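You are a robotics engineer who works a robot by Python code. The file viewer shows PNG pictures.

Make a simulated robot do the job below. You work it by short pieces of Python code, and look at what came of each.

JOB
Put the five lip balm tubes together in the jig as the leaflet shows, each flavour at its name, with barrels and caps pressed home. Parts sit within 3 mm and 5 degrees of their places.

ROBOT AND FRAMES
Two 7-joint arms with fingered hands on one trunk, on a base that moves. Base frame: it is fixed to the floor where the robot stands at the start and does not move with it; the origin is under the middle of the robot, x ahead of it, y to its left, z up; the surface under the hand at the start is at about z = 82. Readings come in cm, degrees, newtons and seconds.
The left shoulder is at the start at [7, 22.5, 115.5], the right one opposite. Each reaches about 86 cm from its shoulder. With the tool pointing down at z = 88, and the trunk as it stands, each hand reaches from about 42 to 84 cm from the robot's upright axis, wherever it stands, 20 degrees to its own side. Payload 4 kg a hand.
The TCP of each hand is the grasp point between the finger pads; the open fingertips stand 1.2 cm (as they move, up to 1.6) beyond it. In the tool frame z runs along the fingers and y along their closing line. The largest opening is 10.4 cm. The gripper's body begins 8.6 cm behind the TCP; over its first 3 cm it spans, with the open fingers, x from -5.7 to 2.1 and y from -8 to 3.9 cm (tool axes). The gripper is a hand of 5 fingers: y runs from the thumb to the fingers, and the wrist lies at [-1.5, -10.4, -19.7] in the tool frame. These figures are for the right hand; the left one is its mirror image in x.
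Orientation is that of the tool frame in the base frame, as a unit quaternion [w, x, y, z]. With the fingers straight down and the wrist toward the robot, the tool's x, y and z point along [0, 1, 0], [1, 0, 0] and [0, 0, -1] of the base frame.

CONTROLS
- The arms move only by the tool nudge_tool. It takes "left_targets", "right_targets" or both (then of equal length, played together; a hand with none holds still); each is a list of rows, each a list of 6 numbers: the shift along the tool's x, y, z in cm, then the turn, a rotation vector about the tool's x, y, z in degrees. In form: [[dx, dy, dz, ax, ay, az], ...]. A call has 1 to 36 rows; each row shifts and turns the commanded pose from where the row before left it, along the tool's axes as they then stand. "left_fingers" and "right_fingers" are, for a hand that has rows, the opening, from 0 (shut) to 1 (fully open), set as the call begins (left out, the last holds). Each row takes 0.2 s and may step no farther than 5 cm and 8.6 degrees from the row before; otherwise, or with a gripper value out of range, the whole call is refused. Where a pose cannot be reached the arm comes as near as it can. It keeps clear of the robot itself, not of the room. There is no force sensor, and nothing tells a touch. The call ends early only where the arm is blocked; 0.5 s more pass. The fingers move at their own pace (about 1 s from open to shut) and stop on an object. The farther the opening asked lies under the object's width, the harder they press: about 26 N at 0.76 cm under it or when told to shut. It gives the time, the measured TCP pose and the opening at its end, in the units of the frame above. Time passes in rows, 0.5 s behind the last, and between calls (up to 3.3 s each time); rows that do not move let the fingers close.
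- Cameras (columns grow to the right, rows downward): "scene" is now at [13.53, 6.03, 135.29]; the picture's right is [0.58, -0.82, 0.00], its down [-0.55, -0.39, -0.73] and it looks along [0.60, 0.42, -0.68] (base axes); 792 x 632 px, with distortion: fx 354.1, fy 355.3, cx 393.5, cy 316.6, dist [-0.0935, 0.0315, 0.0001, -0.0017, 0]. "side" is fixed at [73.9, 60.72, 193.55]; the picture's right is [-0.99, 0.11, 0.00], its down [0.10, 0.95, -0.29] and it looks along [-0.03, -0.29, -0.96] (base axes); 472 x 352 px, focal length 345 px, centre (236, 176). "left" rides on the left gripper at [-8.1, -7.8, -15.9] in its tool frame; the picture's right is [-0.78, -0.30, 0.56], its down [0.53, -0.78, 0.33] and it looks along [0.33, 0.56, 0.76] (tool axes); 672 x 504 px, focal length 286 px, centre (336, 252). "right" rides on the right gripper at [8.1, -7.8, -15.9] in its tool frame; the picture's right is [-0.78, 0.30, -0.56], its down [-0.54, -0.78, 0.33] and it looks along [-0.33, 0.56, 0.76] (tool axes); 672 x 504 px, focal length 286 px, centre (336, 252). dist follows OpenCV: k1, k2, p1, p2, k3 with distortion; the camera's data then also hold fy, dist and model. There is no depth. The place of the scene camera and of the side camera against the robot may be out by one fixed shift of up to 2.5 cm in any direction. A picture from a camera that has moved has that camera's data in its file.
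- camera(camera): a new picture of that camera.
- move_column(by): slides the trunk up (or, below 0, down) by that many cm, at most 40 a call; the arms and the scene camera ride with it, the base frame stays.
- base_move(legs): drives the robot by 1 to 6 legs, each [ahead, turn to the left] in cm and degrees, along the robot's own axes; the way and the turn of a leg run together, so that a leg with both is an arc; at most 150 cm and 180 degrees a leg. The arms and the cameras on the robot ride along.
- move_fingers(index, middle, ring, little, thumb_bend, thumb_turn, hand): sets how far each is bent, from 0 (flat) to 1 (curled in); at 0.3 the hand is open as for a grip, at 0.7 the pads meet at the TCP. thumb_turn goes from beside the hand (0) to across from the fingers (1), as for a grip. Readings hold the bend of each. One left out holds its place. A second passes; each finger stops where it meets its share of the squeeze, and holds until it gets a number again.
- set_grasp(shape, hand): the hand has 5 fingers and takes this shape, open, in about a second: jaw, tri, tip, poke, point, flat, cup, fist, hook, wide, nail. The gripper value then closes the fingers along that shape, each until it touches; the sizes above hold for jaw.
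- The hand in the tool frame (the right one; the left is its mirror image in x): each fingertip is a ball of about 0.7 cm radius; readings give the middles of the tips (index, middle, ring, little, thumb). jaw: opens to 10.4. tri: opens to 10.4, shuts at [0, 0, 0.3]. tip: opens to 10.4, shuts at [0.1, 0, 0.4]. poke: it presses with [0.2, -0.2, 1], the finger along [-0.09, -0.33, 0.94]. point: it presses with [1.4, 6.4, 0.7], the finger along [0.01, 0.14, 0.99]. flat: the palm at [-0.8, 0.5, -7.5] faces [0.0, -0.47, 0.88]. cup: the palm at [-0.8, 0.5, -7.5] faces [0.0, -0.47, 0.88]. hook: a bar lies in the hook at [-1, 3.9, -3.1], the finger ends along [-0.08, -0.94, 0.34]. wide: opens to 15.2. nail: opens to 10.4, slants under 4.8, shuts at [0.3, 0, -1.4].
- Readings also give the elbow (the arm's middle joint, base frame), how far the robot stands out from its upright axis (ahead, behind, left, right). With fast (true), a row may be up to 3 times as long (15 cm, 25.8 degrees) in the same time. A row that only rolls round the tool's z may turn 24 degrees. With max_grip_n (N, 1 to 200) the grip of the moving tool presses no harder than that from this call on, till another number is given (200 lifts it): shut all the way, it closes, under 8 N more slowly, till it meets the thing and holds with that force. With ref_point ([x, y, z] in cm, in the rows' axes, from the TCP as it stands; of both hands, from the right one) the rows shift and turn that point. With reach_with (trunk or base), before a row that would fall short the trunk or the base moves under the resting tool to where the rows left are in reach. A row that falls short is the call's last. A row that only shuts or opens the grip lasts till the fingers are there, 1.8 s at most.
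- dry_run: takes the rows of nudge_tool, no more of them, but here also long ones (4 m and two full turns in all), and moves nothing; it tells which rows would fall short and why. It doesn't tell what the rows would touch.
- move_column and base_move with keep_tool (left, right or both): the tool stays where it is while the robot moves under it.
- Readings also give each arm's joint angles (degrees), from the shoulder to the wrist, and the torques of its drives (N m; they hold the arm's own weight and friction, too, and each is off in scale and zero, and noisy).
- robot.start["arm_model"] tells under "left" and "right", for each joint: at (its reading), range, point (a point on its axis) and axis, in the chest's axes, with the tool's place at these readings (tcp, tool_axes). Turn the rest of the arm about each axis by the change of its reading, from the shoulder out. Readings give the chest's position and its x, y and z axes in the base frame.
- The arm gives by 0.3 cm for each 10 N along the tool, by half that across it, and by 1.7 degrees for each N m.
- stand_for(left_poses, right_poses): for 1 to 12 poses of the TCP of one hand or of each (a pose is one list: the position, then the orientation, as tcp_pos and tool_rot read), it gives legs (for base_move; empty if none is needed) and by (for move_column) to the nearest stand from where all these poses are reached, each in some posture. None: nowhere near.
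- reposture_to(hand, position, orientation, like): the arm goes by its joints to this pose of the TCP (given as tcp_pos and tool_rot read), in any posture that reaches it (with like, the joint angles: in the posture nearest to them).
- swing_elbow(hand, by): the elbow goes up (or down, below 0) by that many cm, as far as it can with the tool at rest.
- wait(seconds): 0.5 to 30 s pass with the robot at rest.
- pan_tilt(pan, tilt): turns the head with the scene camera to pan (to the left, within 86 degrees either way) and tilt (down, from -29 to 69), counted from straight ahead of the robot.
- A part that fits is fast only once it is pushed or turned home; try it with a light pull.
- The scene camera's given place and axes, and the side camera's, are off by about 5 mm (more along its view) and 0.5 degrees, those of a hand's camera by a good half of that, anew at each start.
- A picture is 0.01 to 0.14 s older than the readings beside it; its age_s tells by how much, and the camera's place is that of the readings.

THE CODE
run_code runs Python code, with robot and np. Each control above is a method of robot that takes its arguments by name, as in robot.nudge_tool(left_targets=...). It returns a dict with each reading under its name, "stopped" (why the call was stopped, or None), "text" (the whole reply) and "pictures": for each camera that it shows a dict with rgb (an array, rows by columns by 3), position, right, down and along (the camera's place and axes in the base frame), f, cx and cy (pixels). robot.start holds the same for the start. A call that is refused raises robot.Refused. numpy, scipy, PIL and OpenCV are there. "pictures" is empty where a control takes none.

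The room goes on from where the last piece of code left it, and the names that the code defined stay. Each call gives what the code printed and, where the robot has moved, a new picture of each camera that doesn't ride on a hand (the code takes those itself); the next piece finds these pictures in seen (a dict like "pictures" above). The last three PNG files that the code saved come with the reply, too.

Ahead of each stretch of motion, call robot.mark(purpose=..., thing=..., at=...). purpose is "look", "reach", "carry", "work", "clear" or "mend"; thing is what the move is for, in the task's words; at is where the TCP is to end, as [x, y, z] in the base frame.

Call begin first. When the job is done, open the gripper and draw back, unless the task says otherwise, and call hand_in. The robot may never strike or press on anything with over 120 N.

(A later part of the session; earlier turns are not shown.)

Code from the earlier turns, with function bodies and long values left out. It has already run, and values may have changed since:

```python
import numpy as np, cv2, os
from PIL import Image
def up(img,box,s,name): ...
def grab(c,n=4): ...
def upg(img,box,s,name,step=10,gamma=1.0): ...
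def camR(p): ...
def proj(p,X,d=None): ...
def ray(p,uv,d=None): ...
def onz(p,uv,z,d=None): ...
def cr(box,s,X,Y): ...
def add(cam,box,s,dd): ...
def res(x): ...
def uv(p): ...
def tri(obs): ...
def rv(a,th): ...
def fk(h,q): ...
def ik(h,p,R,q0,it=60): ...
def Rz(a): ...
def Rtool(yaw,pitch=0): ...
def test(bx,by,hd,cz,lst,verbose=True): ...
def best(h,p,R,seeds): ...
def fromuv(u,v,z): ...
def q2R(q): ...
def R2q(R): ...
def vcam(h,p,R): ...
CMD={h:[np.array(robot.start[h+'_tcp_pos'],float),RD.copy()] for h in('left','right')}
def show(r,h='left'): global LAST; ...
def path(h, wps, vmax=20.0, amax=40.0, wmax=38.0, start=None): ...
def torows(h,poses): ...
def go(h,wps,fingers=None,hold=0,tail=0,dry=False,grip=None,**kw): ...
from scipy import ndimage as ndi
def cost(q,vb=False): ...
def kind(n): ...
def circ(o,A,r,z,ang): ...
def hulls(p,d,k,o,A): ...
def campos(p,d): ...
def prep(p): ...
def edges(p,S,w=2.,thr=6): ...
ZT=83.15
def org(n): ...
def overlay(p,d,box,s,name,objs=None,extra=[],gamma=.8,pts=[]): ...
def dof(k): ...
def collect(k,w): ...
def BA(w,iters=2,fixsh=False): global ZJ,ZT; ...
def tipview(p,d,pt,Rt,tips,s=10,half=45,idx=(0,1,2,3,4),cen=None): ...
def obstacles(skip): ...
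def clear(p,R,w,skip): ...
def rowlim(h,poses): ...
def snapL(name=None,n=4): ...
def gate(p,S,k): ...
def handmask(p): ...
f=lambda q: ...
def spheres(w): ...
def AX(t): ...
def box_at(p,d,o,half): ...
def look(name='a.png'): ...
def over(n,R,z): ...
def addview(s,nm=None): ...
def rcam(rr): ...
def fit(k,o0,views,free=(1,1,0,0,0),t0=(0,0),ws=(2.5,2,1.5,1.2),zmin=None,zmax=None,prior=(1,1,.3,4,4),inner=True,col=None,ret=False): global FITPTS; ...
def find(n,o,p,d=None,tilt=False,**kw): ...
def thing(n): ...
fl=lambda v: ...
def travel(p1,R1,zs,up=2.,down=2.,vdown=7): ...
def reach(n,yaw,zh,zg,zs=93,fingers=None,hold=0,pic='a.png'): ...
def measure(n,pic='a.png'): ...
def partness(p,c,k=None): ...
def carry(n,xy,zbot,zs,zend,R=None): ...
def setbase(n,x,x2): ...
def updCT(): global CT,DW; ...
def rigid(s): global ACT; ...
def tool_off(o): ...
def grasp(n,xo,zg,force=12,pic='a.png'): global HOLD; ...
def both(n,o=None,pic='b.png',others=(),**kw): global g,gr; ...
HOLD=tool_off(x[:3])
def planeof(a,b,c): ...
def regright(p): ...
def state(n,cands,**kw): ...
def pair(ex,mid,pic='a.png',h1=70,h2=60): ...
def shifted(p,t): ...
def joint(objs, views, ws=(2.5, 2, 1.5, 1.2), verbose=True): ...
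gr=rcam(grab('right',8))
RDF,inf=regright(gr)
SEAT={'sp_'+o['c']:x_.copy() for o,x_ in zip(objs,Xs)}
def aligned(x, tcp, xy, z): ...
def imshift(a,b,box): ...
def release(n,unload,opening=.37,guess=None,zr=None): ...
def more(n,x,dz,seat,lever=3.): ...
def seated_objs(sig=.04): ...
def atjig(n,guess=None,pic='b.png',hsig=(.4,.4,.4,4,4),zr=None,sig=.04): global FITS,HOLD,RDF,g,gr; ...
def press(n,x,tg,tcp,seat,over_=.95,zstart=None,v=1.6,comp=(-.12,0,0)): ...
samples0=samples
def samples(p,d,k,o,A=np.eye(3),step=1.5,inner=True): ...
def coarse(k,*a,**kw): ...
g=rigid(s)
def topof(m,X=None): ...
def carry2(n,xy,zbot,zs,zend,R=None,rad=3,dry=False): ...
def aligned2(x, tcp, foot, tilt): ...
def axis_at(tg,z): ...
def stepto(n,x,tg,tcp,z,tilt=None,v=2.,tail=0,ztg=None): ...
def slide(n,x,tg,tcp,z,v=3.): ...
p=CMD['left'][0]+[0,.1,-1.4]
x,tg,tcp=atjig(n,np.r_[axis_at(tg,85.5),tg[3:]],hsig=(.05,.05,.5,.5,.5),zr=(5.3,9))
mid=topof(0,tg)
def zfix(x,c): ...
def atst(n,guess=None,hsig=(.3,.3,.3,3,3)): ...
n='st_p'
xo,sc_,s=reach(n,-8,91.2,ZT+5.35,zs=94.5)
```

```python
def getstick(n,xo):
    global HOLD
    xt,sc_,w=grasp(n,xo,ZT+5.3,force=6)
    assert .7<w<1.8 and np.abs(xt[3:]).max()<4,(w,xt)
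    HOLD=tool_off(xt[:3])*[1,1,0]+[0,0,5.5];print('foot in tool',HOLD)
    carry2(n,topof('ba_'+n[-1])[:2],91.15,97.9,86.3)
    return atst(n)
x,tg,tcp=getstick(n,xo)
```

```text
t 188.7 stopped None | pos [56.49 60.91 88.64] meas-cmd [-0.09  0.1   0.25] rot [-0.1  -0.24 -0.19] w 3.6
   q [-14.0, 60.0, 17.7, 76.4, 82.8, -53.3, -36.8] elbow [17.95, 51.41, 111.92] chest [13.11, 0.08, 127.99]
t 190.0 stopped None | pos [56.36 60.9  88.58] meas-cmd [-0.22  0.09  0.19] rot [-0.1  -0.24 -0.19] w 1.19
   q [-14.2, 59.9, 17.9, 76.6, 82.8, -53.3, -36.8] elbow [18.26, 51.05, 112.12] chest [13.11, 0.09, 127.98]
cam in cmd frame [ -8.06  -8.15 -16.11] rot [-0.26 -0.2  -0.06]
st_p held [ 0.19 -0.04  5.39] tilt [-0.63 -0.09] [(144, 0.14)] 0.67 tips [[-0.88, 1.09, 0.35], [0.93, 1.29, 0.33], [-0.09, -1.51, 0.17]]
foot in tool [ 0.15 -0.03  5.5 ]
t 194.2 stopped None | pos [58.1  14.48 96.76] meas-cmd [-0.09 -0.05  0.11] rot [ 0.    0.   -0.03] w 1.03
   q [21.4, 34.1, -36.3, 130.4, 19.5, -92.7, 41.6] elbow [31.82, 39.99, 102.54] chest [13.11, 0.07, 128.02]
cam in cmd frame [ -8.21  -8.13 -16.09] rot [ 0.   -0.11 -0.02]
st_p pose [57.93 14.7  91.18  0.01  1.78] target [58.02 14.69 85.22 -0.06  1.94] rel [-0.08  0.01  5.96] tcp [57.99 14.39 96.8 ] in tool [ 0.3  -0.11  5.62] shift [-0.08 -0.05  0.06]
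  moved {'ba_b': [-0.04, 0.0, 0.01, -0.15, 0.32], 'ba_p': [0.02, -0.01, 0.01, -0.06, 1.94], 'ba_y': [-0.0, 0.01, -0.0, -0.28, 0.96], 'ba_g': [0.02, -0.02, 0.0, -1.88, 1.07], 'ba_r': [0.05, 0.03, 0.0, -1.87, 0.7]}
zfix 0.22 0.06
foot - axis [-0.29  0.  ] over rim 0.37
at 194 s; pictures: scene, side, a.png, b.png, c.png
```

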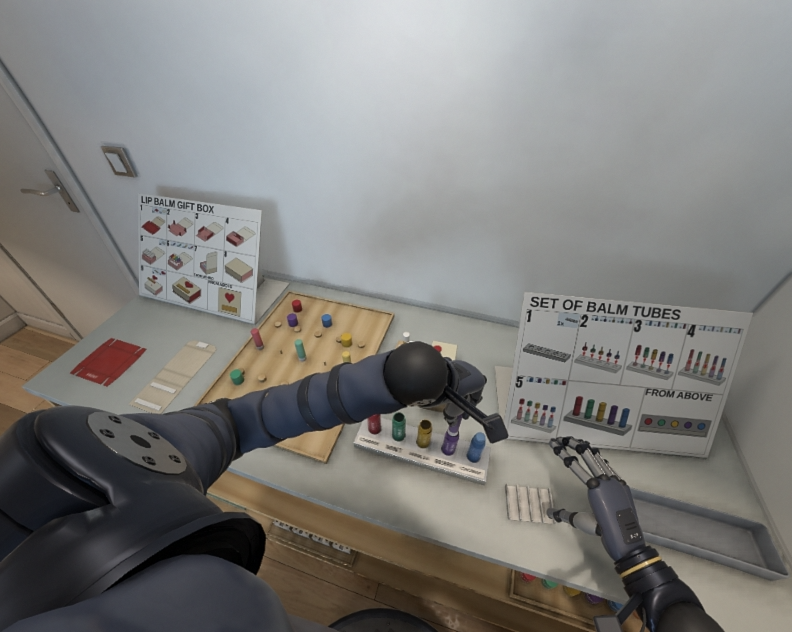

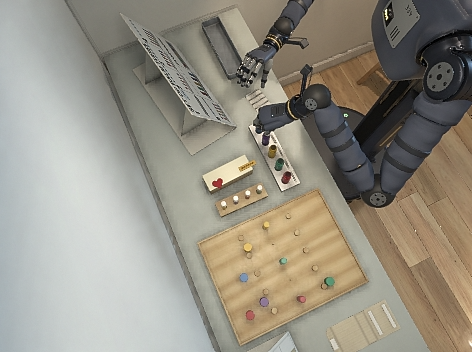

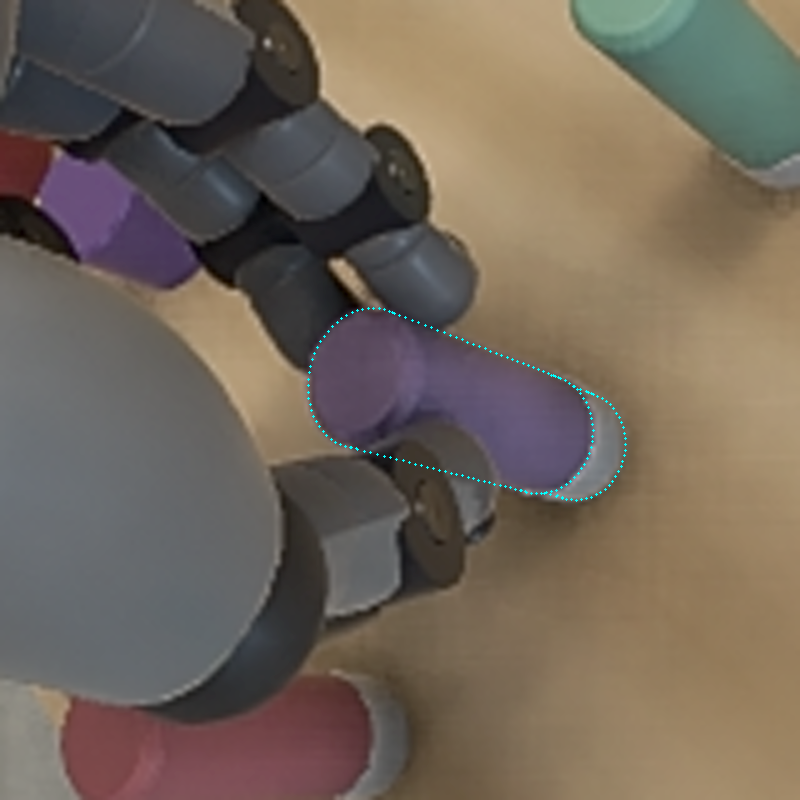

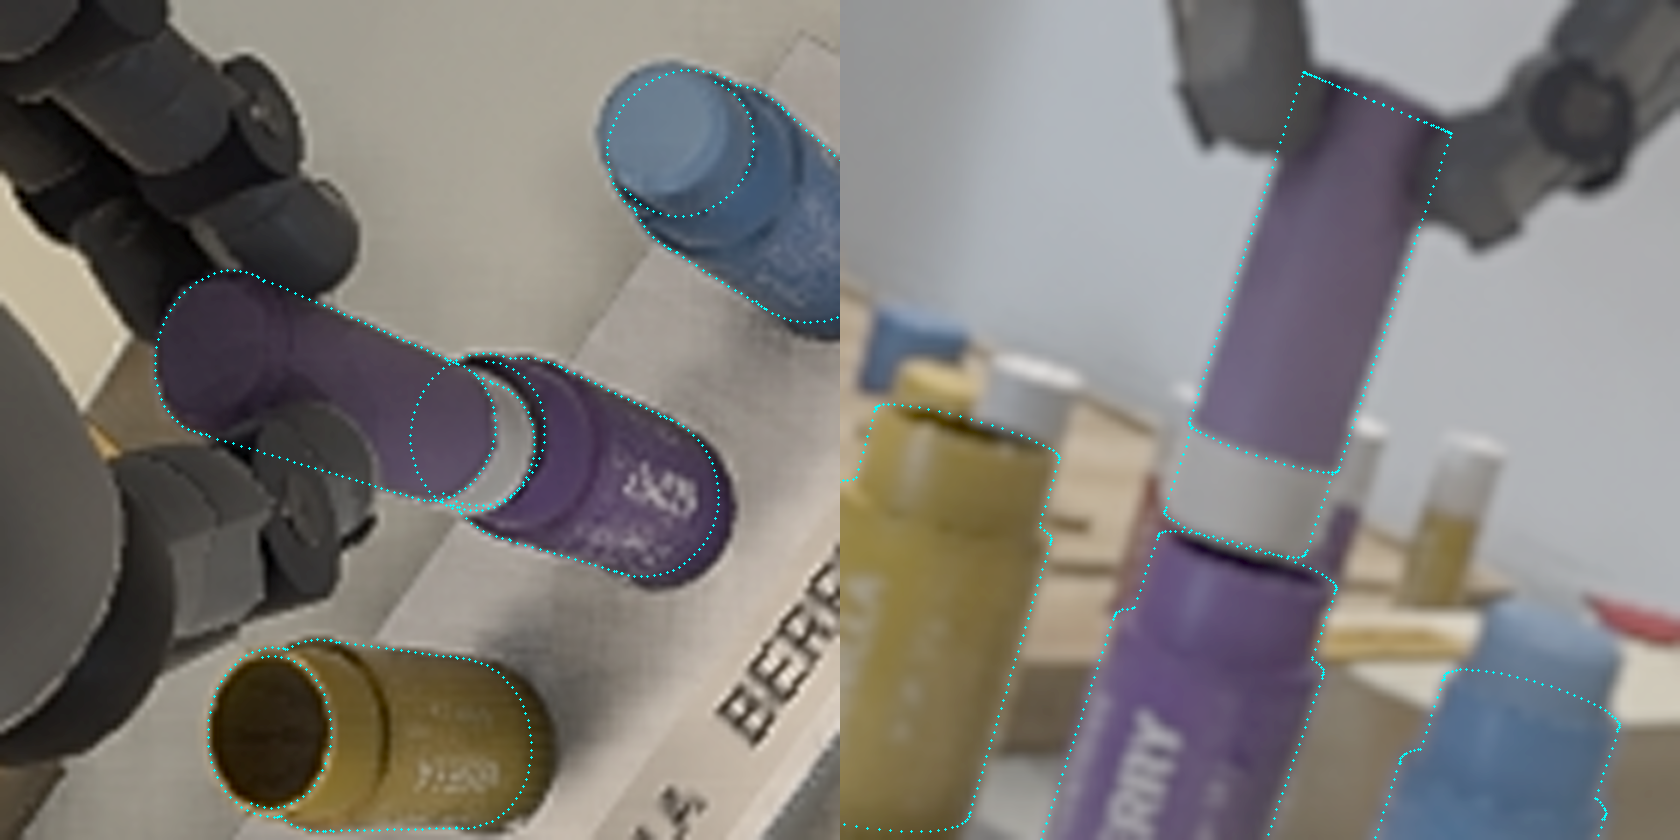

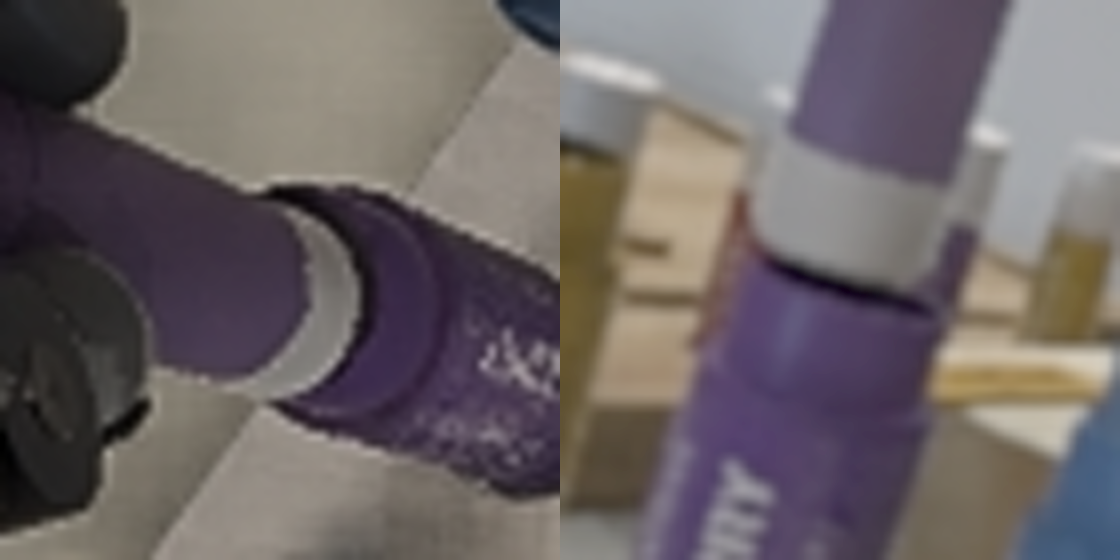

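```python
def torim(n,x,tg,tcp,dz=.08):
    z=topof(0,tg)[2]+dz;f=axis_at(tg,z);p,R=aligned2(x,tcp,f,x[3:]);p0=CMD['left'][0]
    r=go('left',[(np.r_[p[:2],p0[2]+(p[2]-p0[2])*.5],None,.05,2.),(p,None,0,2.)],amax=8,wmax=10,vmax=4);assert not r['stopped']
    return atst(n,np.r_[f,x[3:]],hsig=(.2,.2,.2,1.5,1.5))
def drop(n,x,tg,tcp,ztcp=91.7,v=3.5):
    z=x[2]-(tcp[2]-ztcp)
    p1,_=aligned2(x,tcp,axis_at(tg,x[2]-.6),x[3:]);p2,R=aligned2(x,tcp,axis_at(tg,z),tg[3:])
    r=go('left',[(p1,None,.1,1.5),(p2,R,0,v)],amax=8,wmax=10,vmax=5);assert not r['stopped']
    x,tg,tcp=atjig(n,np.r_[axis_at(tg,z+.1),tg[3:]],hsig=(.1,.1,.5,1,1),zr=(90.9-z,9))
    return x,tg,tcp
def letgo(n,tg):
    robot.mark(purpose='clear',thing=thing(n),at=fl(CMD['left'][0]+[0,0,3]))
    r=go('left',[],fingers=.37,hold=1)
    x,tg,tcp=atjig(n,np.r_[axis_at(tg,tg[2]+.55),tg[3:]],hsig=(.05,.05,.5,.5,.5),zr=(5.3,9))
    SEAT[n]=np.r_[axis_at(tg,x[2]-.2),tg[3:]];return x,tg,tcp
x,tg,tcp=torim(n,x,tg,tcp)
e=np.linalg.norm((x[:3]-axis_at(tg,x[2]))[:2])
if e<.11:x,tg,tcp=drop(n,x,tg,tcp)
```

```text
t 195.2 stopped None | pos [58.26 14.41 96.49] meas-cmd [-0.21 -0.11  0.13] rot [ 0.08 -0.09 -0.03] w 1.03
   q [21.3, 34.0, -36.5, 129.8, 19.2, -92.1, 41.5] elbow [31.62, 39.88, 102.49] chest [13.1, 0.06, 128.02]
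cam in cmd frame [ -8.19  -8.23 -15.87] rot [ 0.02 -0.08 -0.13]
st_p pose [58.08 14.66 90.9   0.1   1.95] target [58.01 14.68 85.22  0.1   1.8 ] rel [ 0.07 -0.02  5.68] tcp [58.15 14.34 96.54] in tool [ 0.3  -0.11  5.64] shift [-0.15 -0.1   0.23]
  moved {'ba_b': [-0.06, -0.01, 0.02, -0.12, 0.23], 'ba_p': [0.01, -0.02, 0.0, 0.1, 1.8], 'ba_y': [0.02, -0.0, 0.0, -0.49, 0.64], 'ba_g': [0.02, -0.01, 0.01, -1.9, 1.01], 'ba_r': [0.06, 0.05, -0.0, -1.81, 0.74]}
zfix 0.22 0.06
foot - axis [-0.11 -0.01] over rim 0.09
t 197.6 stopped None | pos [58.28 14.5  91.76] meas-cmd [-0.13 -0.04  0.24] rot [ 0.16 -0.03 -0.03] w 1.03
   q [16.2, 34.6, -38.4, 125.4, 14.5, -83.6, 41.6] elbow [29.12, 40.03, 101.63] chest [13.09, 0.06, 128.02]
cam in cmd frame [ -8.14  -8.19 -16.1 ] rot [ 0.05 -0.04  0.02]
st_p pose [58.02 14.62 86.32  0.64  1.32] target [58.08 14.67 85.21  0.12  2.42] rel [-0.06 -0.06  1.11] tcp [58.22 14.42 91.69] in tool [ 0.16 -0.24  5.37] shift [-0.02 -0.09  0.08]
  moved {'ba_b': [-0.03, 0.01, 0.02, -0.3, 0.48], 'ba_p': [0.08, -0.02, -0.0, 0.12, 2.42], 'ba_y': [0.01, -0.0, 0.01, -0.38, 0.85], 'ba_g': [0.02, -0.01, 0.01, -1.78, 0.93], 'ba_r': [0.06, 0.04, 0.0, -1.64, 0.56]}
at 198 s; pictures: scene, side, c.png, b.png
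```

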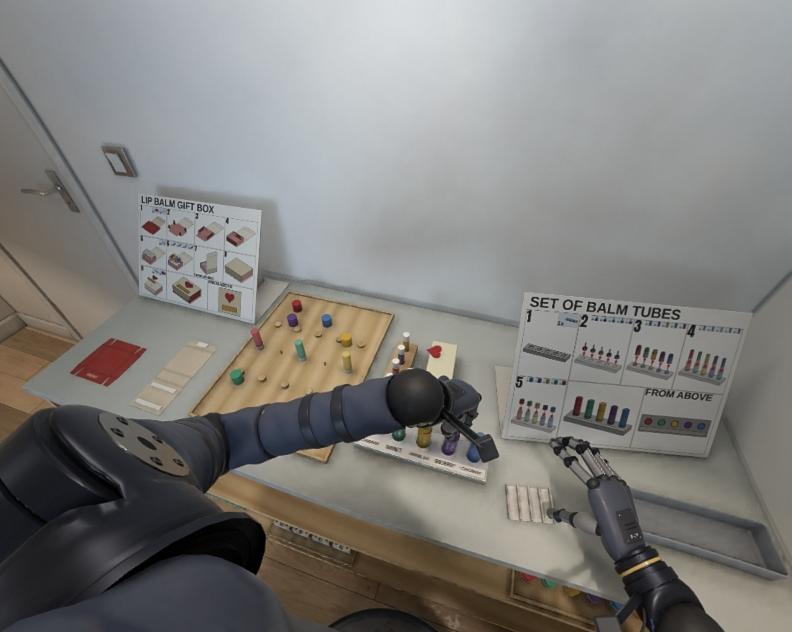

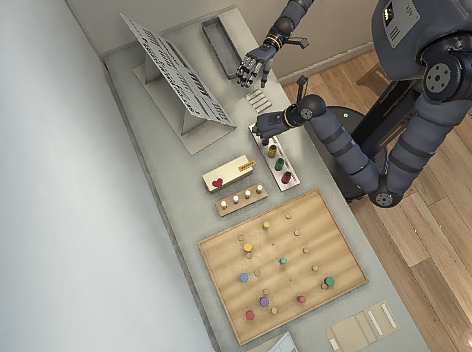

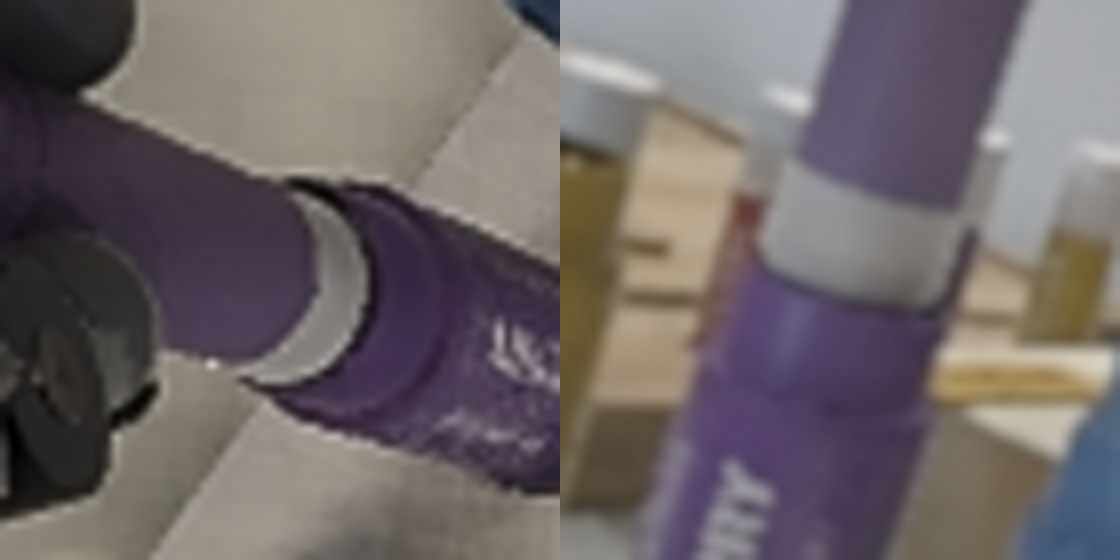

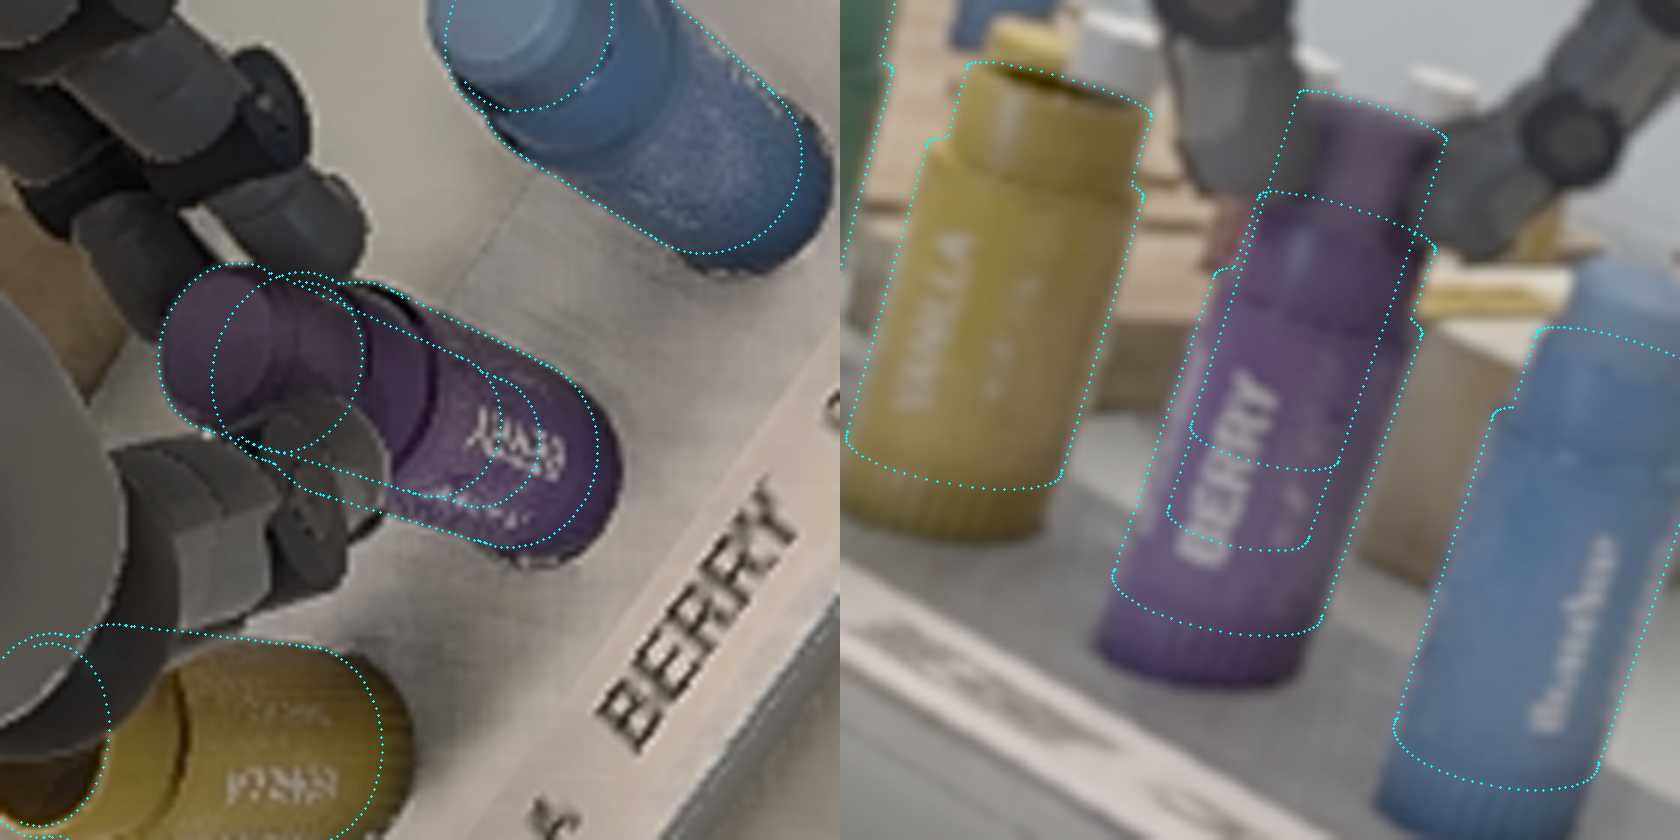

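```python
x,tg,tcp=letgo(n,tg)
assert x[2]-tg[2]<.75,x
n='st_y'
xo,sc_,s=reach(n,-8,91.2,ZT+5.35,zs=94.5)
```

```text
t 199.3 stopped None | pos [58.26 14.47 91.71] meas-cmd [-0.15 -0.07  0.19] rot [ 0.01  0.15 -0.03] w 3.76
   q [16.1, 34.6, -38.5, 125.4, 14.5, -83.5, 41.6] elbow [29.12, 40.03, 101.63] chest [13.1, 0.06, 128.02]
cam in cmd frame [ -8.16  -8.18 -16.05] rot [0.02 0.03 0.  ]
st_p pose [58.02 14.67 85.79  0.11  1.5 ] target [58.07 14.7  85.23 -0.33  2.37] rel [-0.05 -0.02  0.57] tcp [58.2  14.39 91.64] in tool [ 0.25 -0.23  5.85] shift [-0.03 -0.1   0.08]
  moved {'ba_b': [-0.04, 0.01, 0.02, -0.29, 0.28], 'ba_p': [0.07, 0.0, 0.01, -0.33, 2.37], 'ba_y': [0.01, 0.0, 0.0, -0.28, 0.82], 'ba_g': [0.02, -0.01, 0.01, -1.9, 0.95], 'ba_r': [0.06, 0.05, 0.0, -1.74, 0.58]}
t 202.3 stopped None | pos [62.11 43.75 91.61] meas-cmd [ 0.1  -0.    0.41] rot [ 0.    0.   -0.03] w 3.8
   q [-1.6, 67.7, -9.6, 102.1, 60.1, -47.5, 9.2] elbow [21.61, 52.88, 115.01] chest [13.11, 0.07, 128.02]
cam in cmd frame [ -8.03  -7.99 -16.27] rot [-0.1  -0.16  0.03]
st_y found [61.93 43.76 83.09] shift [-0.05 -0.03] [(122, 0.19)] 0.56 tool [ 0.01 -0.08  8.3 ]
at 202 s; pictures: scene, side, b.png, a.png
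```

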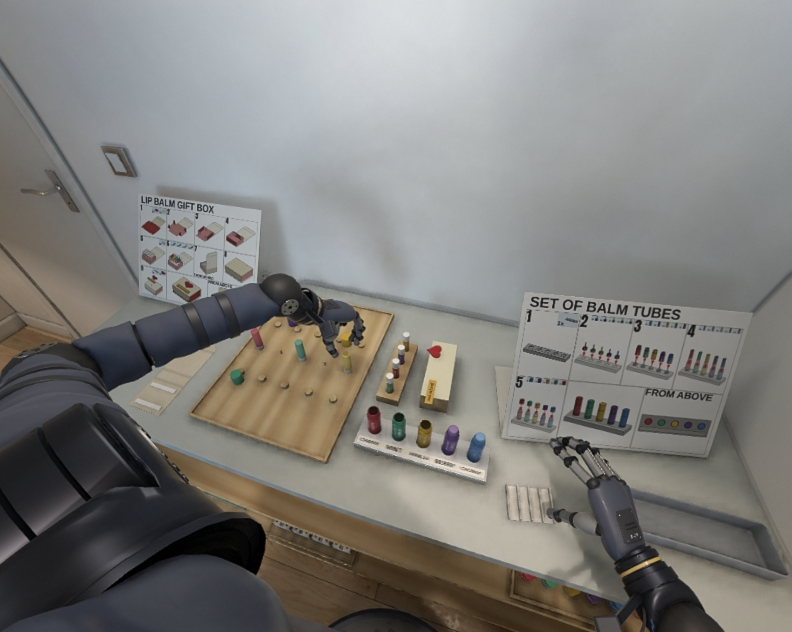

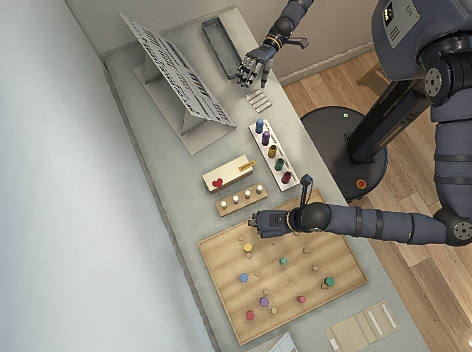

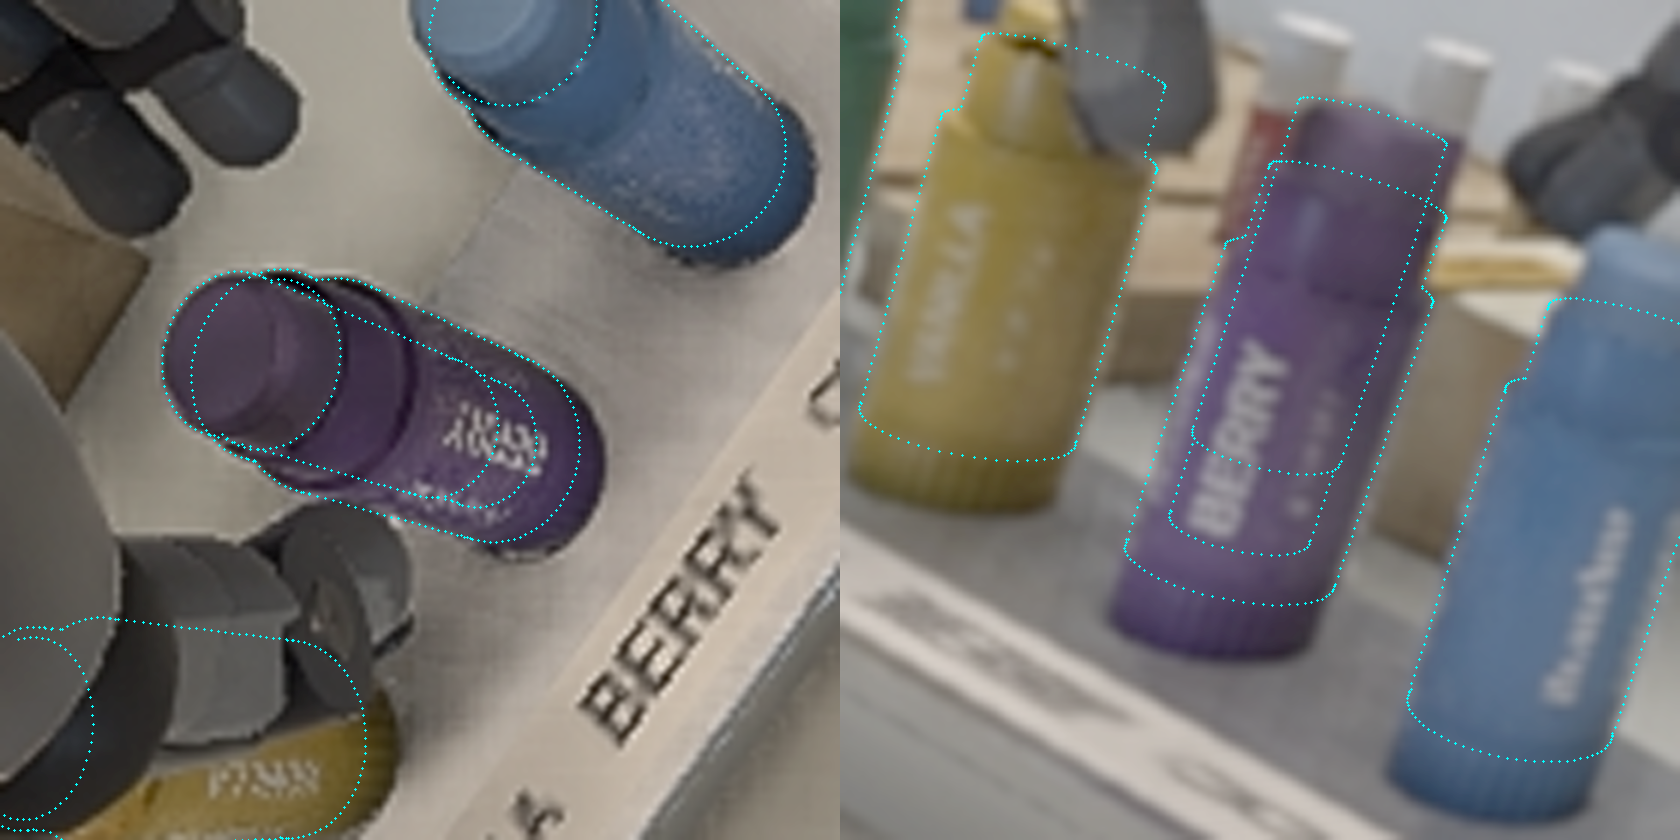

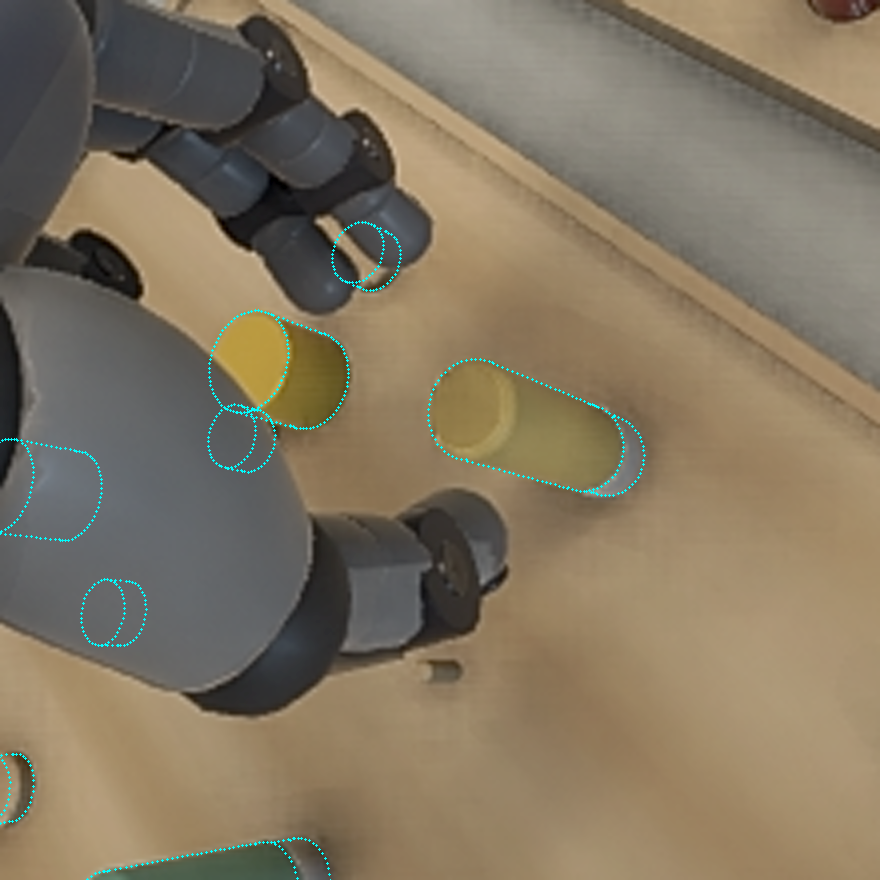

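```python
x,tg,tcp=getstick(n,xo)
```

```text
t 203.8 stopped None | pos [61.86 43.57 88.71] meas-cmd [-0.12 -0.16  0.32] rot [ 0.    0.   -0.03] w 3.8
   q [-1.8, 64.8, -11.5, 99.8, 57.7, -45.3, 8.1] elbow [21.66, 52.2, 113.65] chest [13.11, 0.06, 128.02]
t 205.5 stopped None | pos [61.87 43.57 88.69] meas-cmd [-0.11 -0.16  0.3 ] rot [ 0.    0.   -0.03] w 1.16
   q [-1.8, 64.8, -11.5, 99.8, 57.7, -45.2, 8.1] elbow [21.66, 52.2, 113.65] chest [13.11, 0.06, 128.02]
cam in cmd frame [ -8.02  -8.08 -16.22] rot [ 0.08 -0.16 -0.02]
st_y held [0.24 0.06 5.48] tilt [-0.69  0.61] [(127, 0.18)] 0.51 tips [[-0.87, 1.14, 0.41], [0.8, 1.48, 0.42], [-0.01, -1.38, 0.34]]
foot in tool [0.19 0.03 5.5 ]
t 208.6 stopped None | pos [56.41 19.05 96.84] meas-cmd [-0.14 -0.33  0.19] rot [ 0.08 -0.09 -0.03] w 1.14
   q [16.9, 45.5, -31.9, 134.6, 26.0, -86.6, 43.3] elbow [28.62, 45.13, 105.74] chest [13.1, 0.06, 128.02]
cam in cmd frame [ -8.2   -8.16 -16.17] rot [-0.04 -0.01 -0.08]
st_y pose [56.31 19.25 91.29 -2.78  1.56] target [56.52 19.56 85.19 -0.33  0.87] rel [-0.21 -0.31  6.1 ] tcp [56.27 19.13 96.92] in tool [0.13 0.02 5.63] shift [-0.13 -0.16  0.15]
  moved {'ba_b': [-0.04, 0.01, 0.02, -0.14, 0.17], 'ba_p': [0.08, 0.02, 0.01, 0.18, 2.11], 'ba_y': [0.02, 0.01, 0.01, -0.33, 0.87], 'ba_g': [0.01, 0.0, -0.0, -1.59, 1.05], 'ba_r': [0.04, -0.0, 0.01, -1.85, 0.82]}
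zfix 0.34 0.03
foot - axis [-0.3  -0.35] over rim 0.51
at 209 s; pictures: scene, side, a.png, b.png, c.png
```

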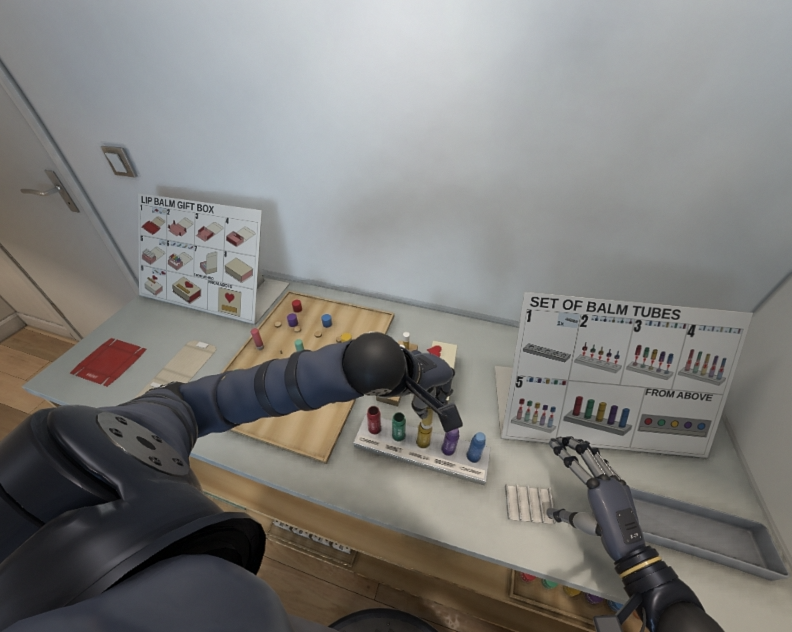

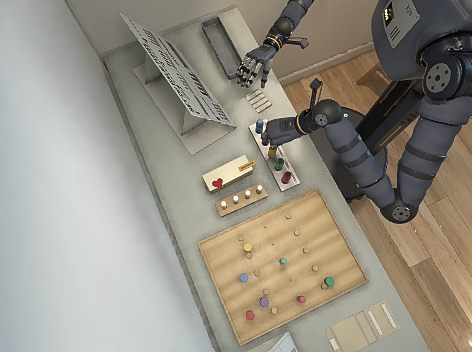

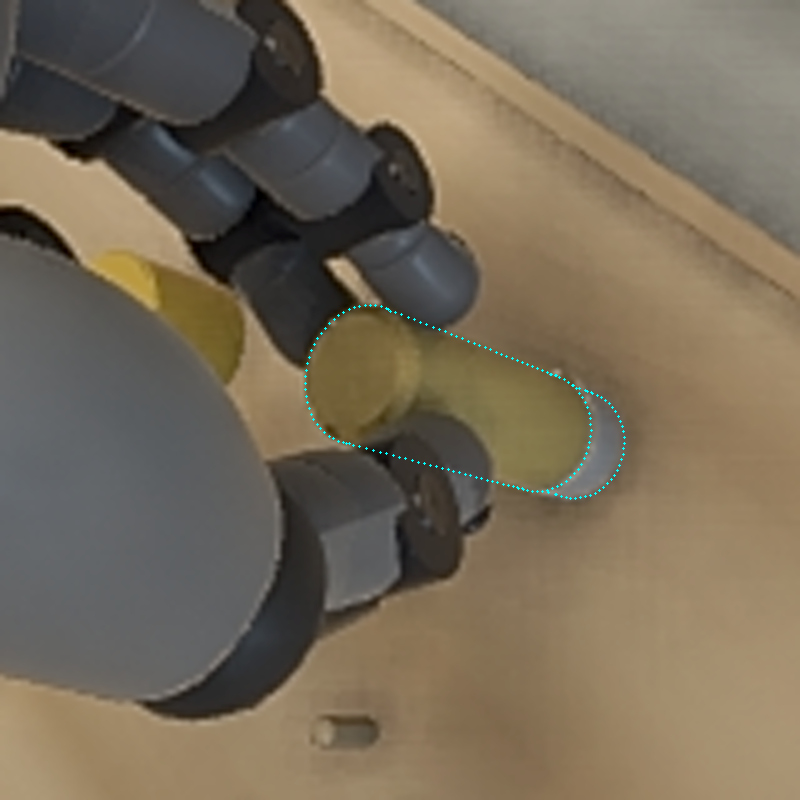

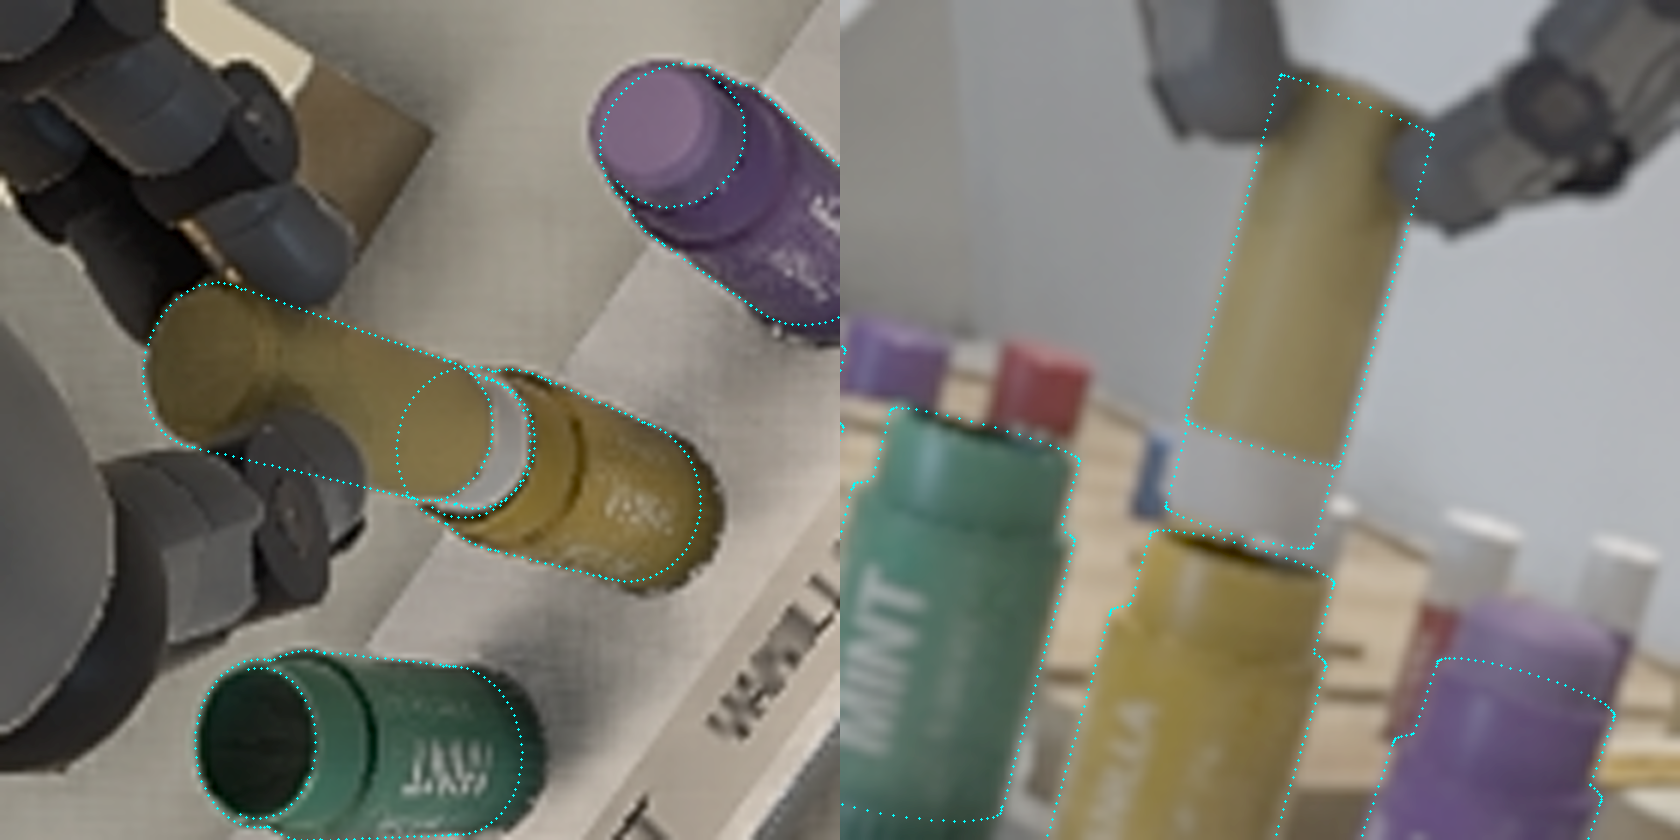

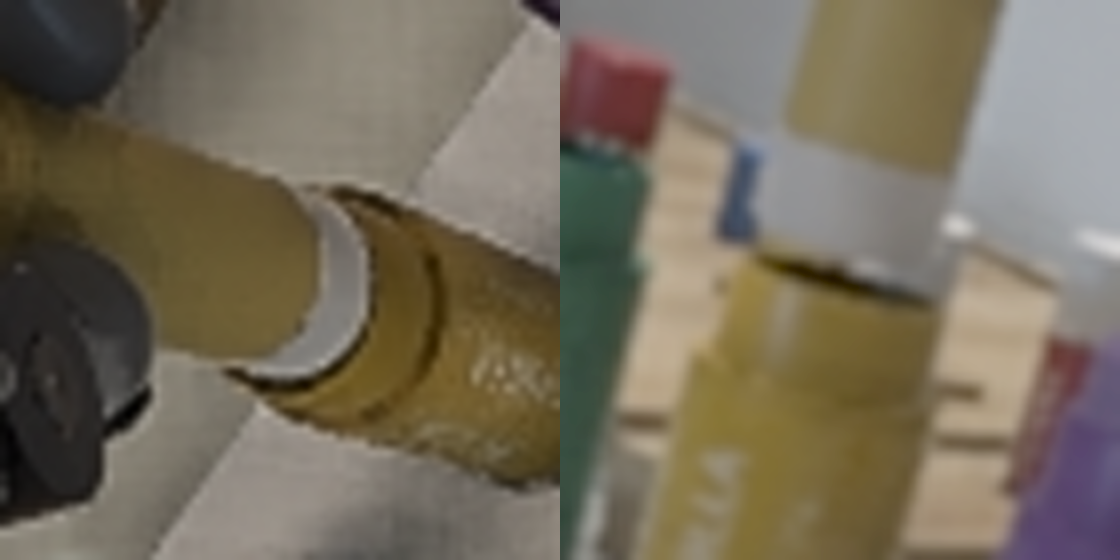

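```python
def torim(n,x,tg,tcp,dz=.1):
    z=topof(0,tg)[2]+dz;f=axis_at(tg,z);tl=tg[3:] if np.abs(x[3:]-tg[3:]).max()>1.2 else x[3:];p,R=aligned2(x,tcp,f,tl);p0=CMD['left'][0]
    r=go('left',[(np.r_[p[:2],p0[2]+(p[2]-p0[2])*.5],R,.05,2.),(p,R,0,2.)],amax=8,wmax=10,vmax=4);assert not r['stopped']
    return atst(n,np.r_[f,tl],hsig=(.2,.2,.2,1.5,1.5))
x,tg,tcp=torim(n,x,tg,tcp)
e=np.linalg.norm((x[:3]-axis_at(tg,x[2]))[:2])
if e<.13:x,tg,tcp=drop(n,x,tg,tcp)
```

```text
t 209.9 stopped None | pos [56.61 19.21 96.42] meas-cmd [-0.17 -0.28  0.19] rot [ 0.02 -0.2  -0.26] w 1.14
   q [17.4, 44.9, -33.8, 134.1, 23.0, -87.4, 42.7] elbow [29.34, 44.79, 105.47] chest [13.1, 0.06, 128.02]
cam in cmd frame [ -8.17  -8.24 -16.12] rot [-0.29 -0.25 -0.04]
st_y pose [56.67 19.62 90.84 -0.83  0.96] target [56.52 19.56 85.18 -0.27  0.79] rel [0.15 0.06 5.66] tcp [56.55 19.3  96.44] in tool [0.11 0.01 5.61] shift [-0.07 -0.08  0.12]
  moved {'ba_b': [-0.03, 0.01, 0.02, -0.19, 0.19], 'ba_p': [0.07, 0.01, 0.01, 0.03, 2.31], 'ba_y': [0.02, 0.01, -0.0, -0.27, 0.79], 'ba_g': [0.02, -0.02, -0.0, -1.56, 0.87], 'ba_r': [0.05, -0.01, -0.0, -1.63, 0.62]}
zfix 0.35 0.03
foot - axis [0.07 0.03] over rim 0.07
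t 212.3 stopped None | pos [56.54 19.33 91.73] meas-cmd [-0.09 -0.05  0.25] rot [ 0.18 -0.16 -0.26] w 1.01
   q [12.4, 44.3, -36.6, 129.8, 16.4, -80.1, 42.9] elbow [26.87, 44.6, 104.61] chest [13.1, 0.06, 128.02]
cam in cmd frame [ -8.15  -8.19 -16.16] rot [-0.05 -0.2  -0.18]
st_y pose [56.54 19.58 86.02 -0.29  0.85] target [56.53 19.57 85.16 -0.68  1.32] rel [0.01 0.01 0.85] tcp [56.41 19.26 91.66] in tool [0.03 0.02 5.65] shift [-0.1  -0.04  0.04]
  moved {'ba_b': [-0.05, -0.01, 0.03, -0.1, 0.27], 'ba_p': [0.07, -0.0, 0.0, -0.0, 2.1], 'ba_y': [0.03, 0.03, -0.02, -0.68, 1.32], 'ba_g': [0.02, 0.0, -0.0, -1.05, 0.83], 'ba_r': [0.04, -0.01, 0.01, -1.33, 0.61]}
at 212 s; pictures: scene, side, c.png, b.png
```

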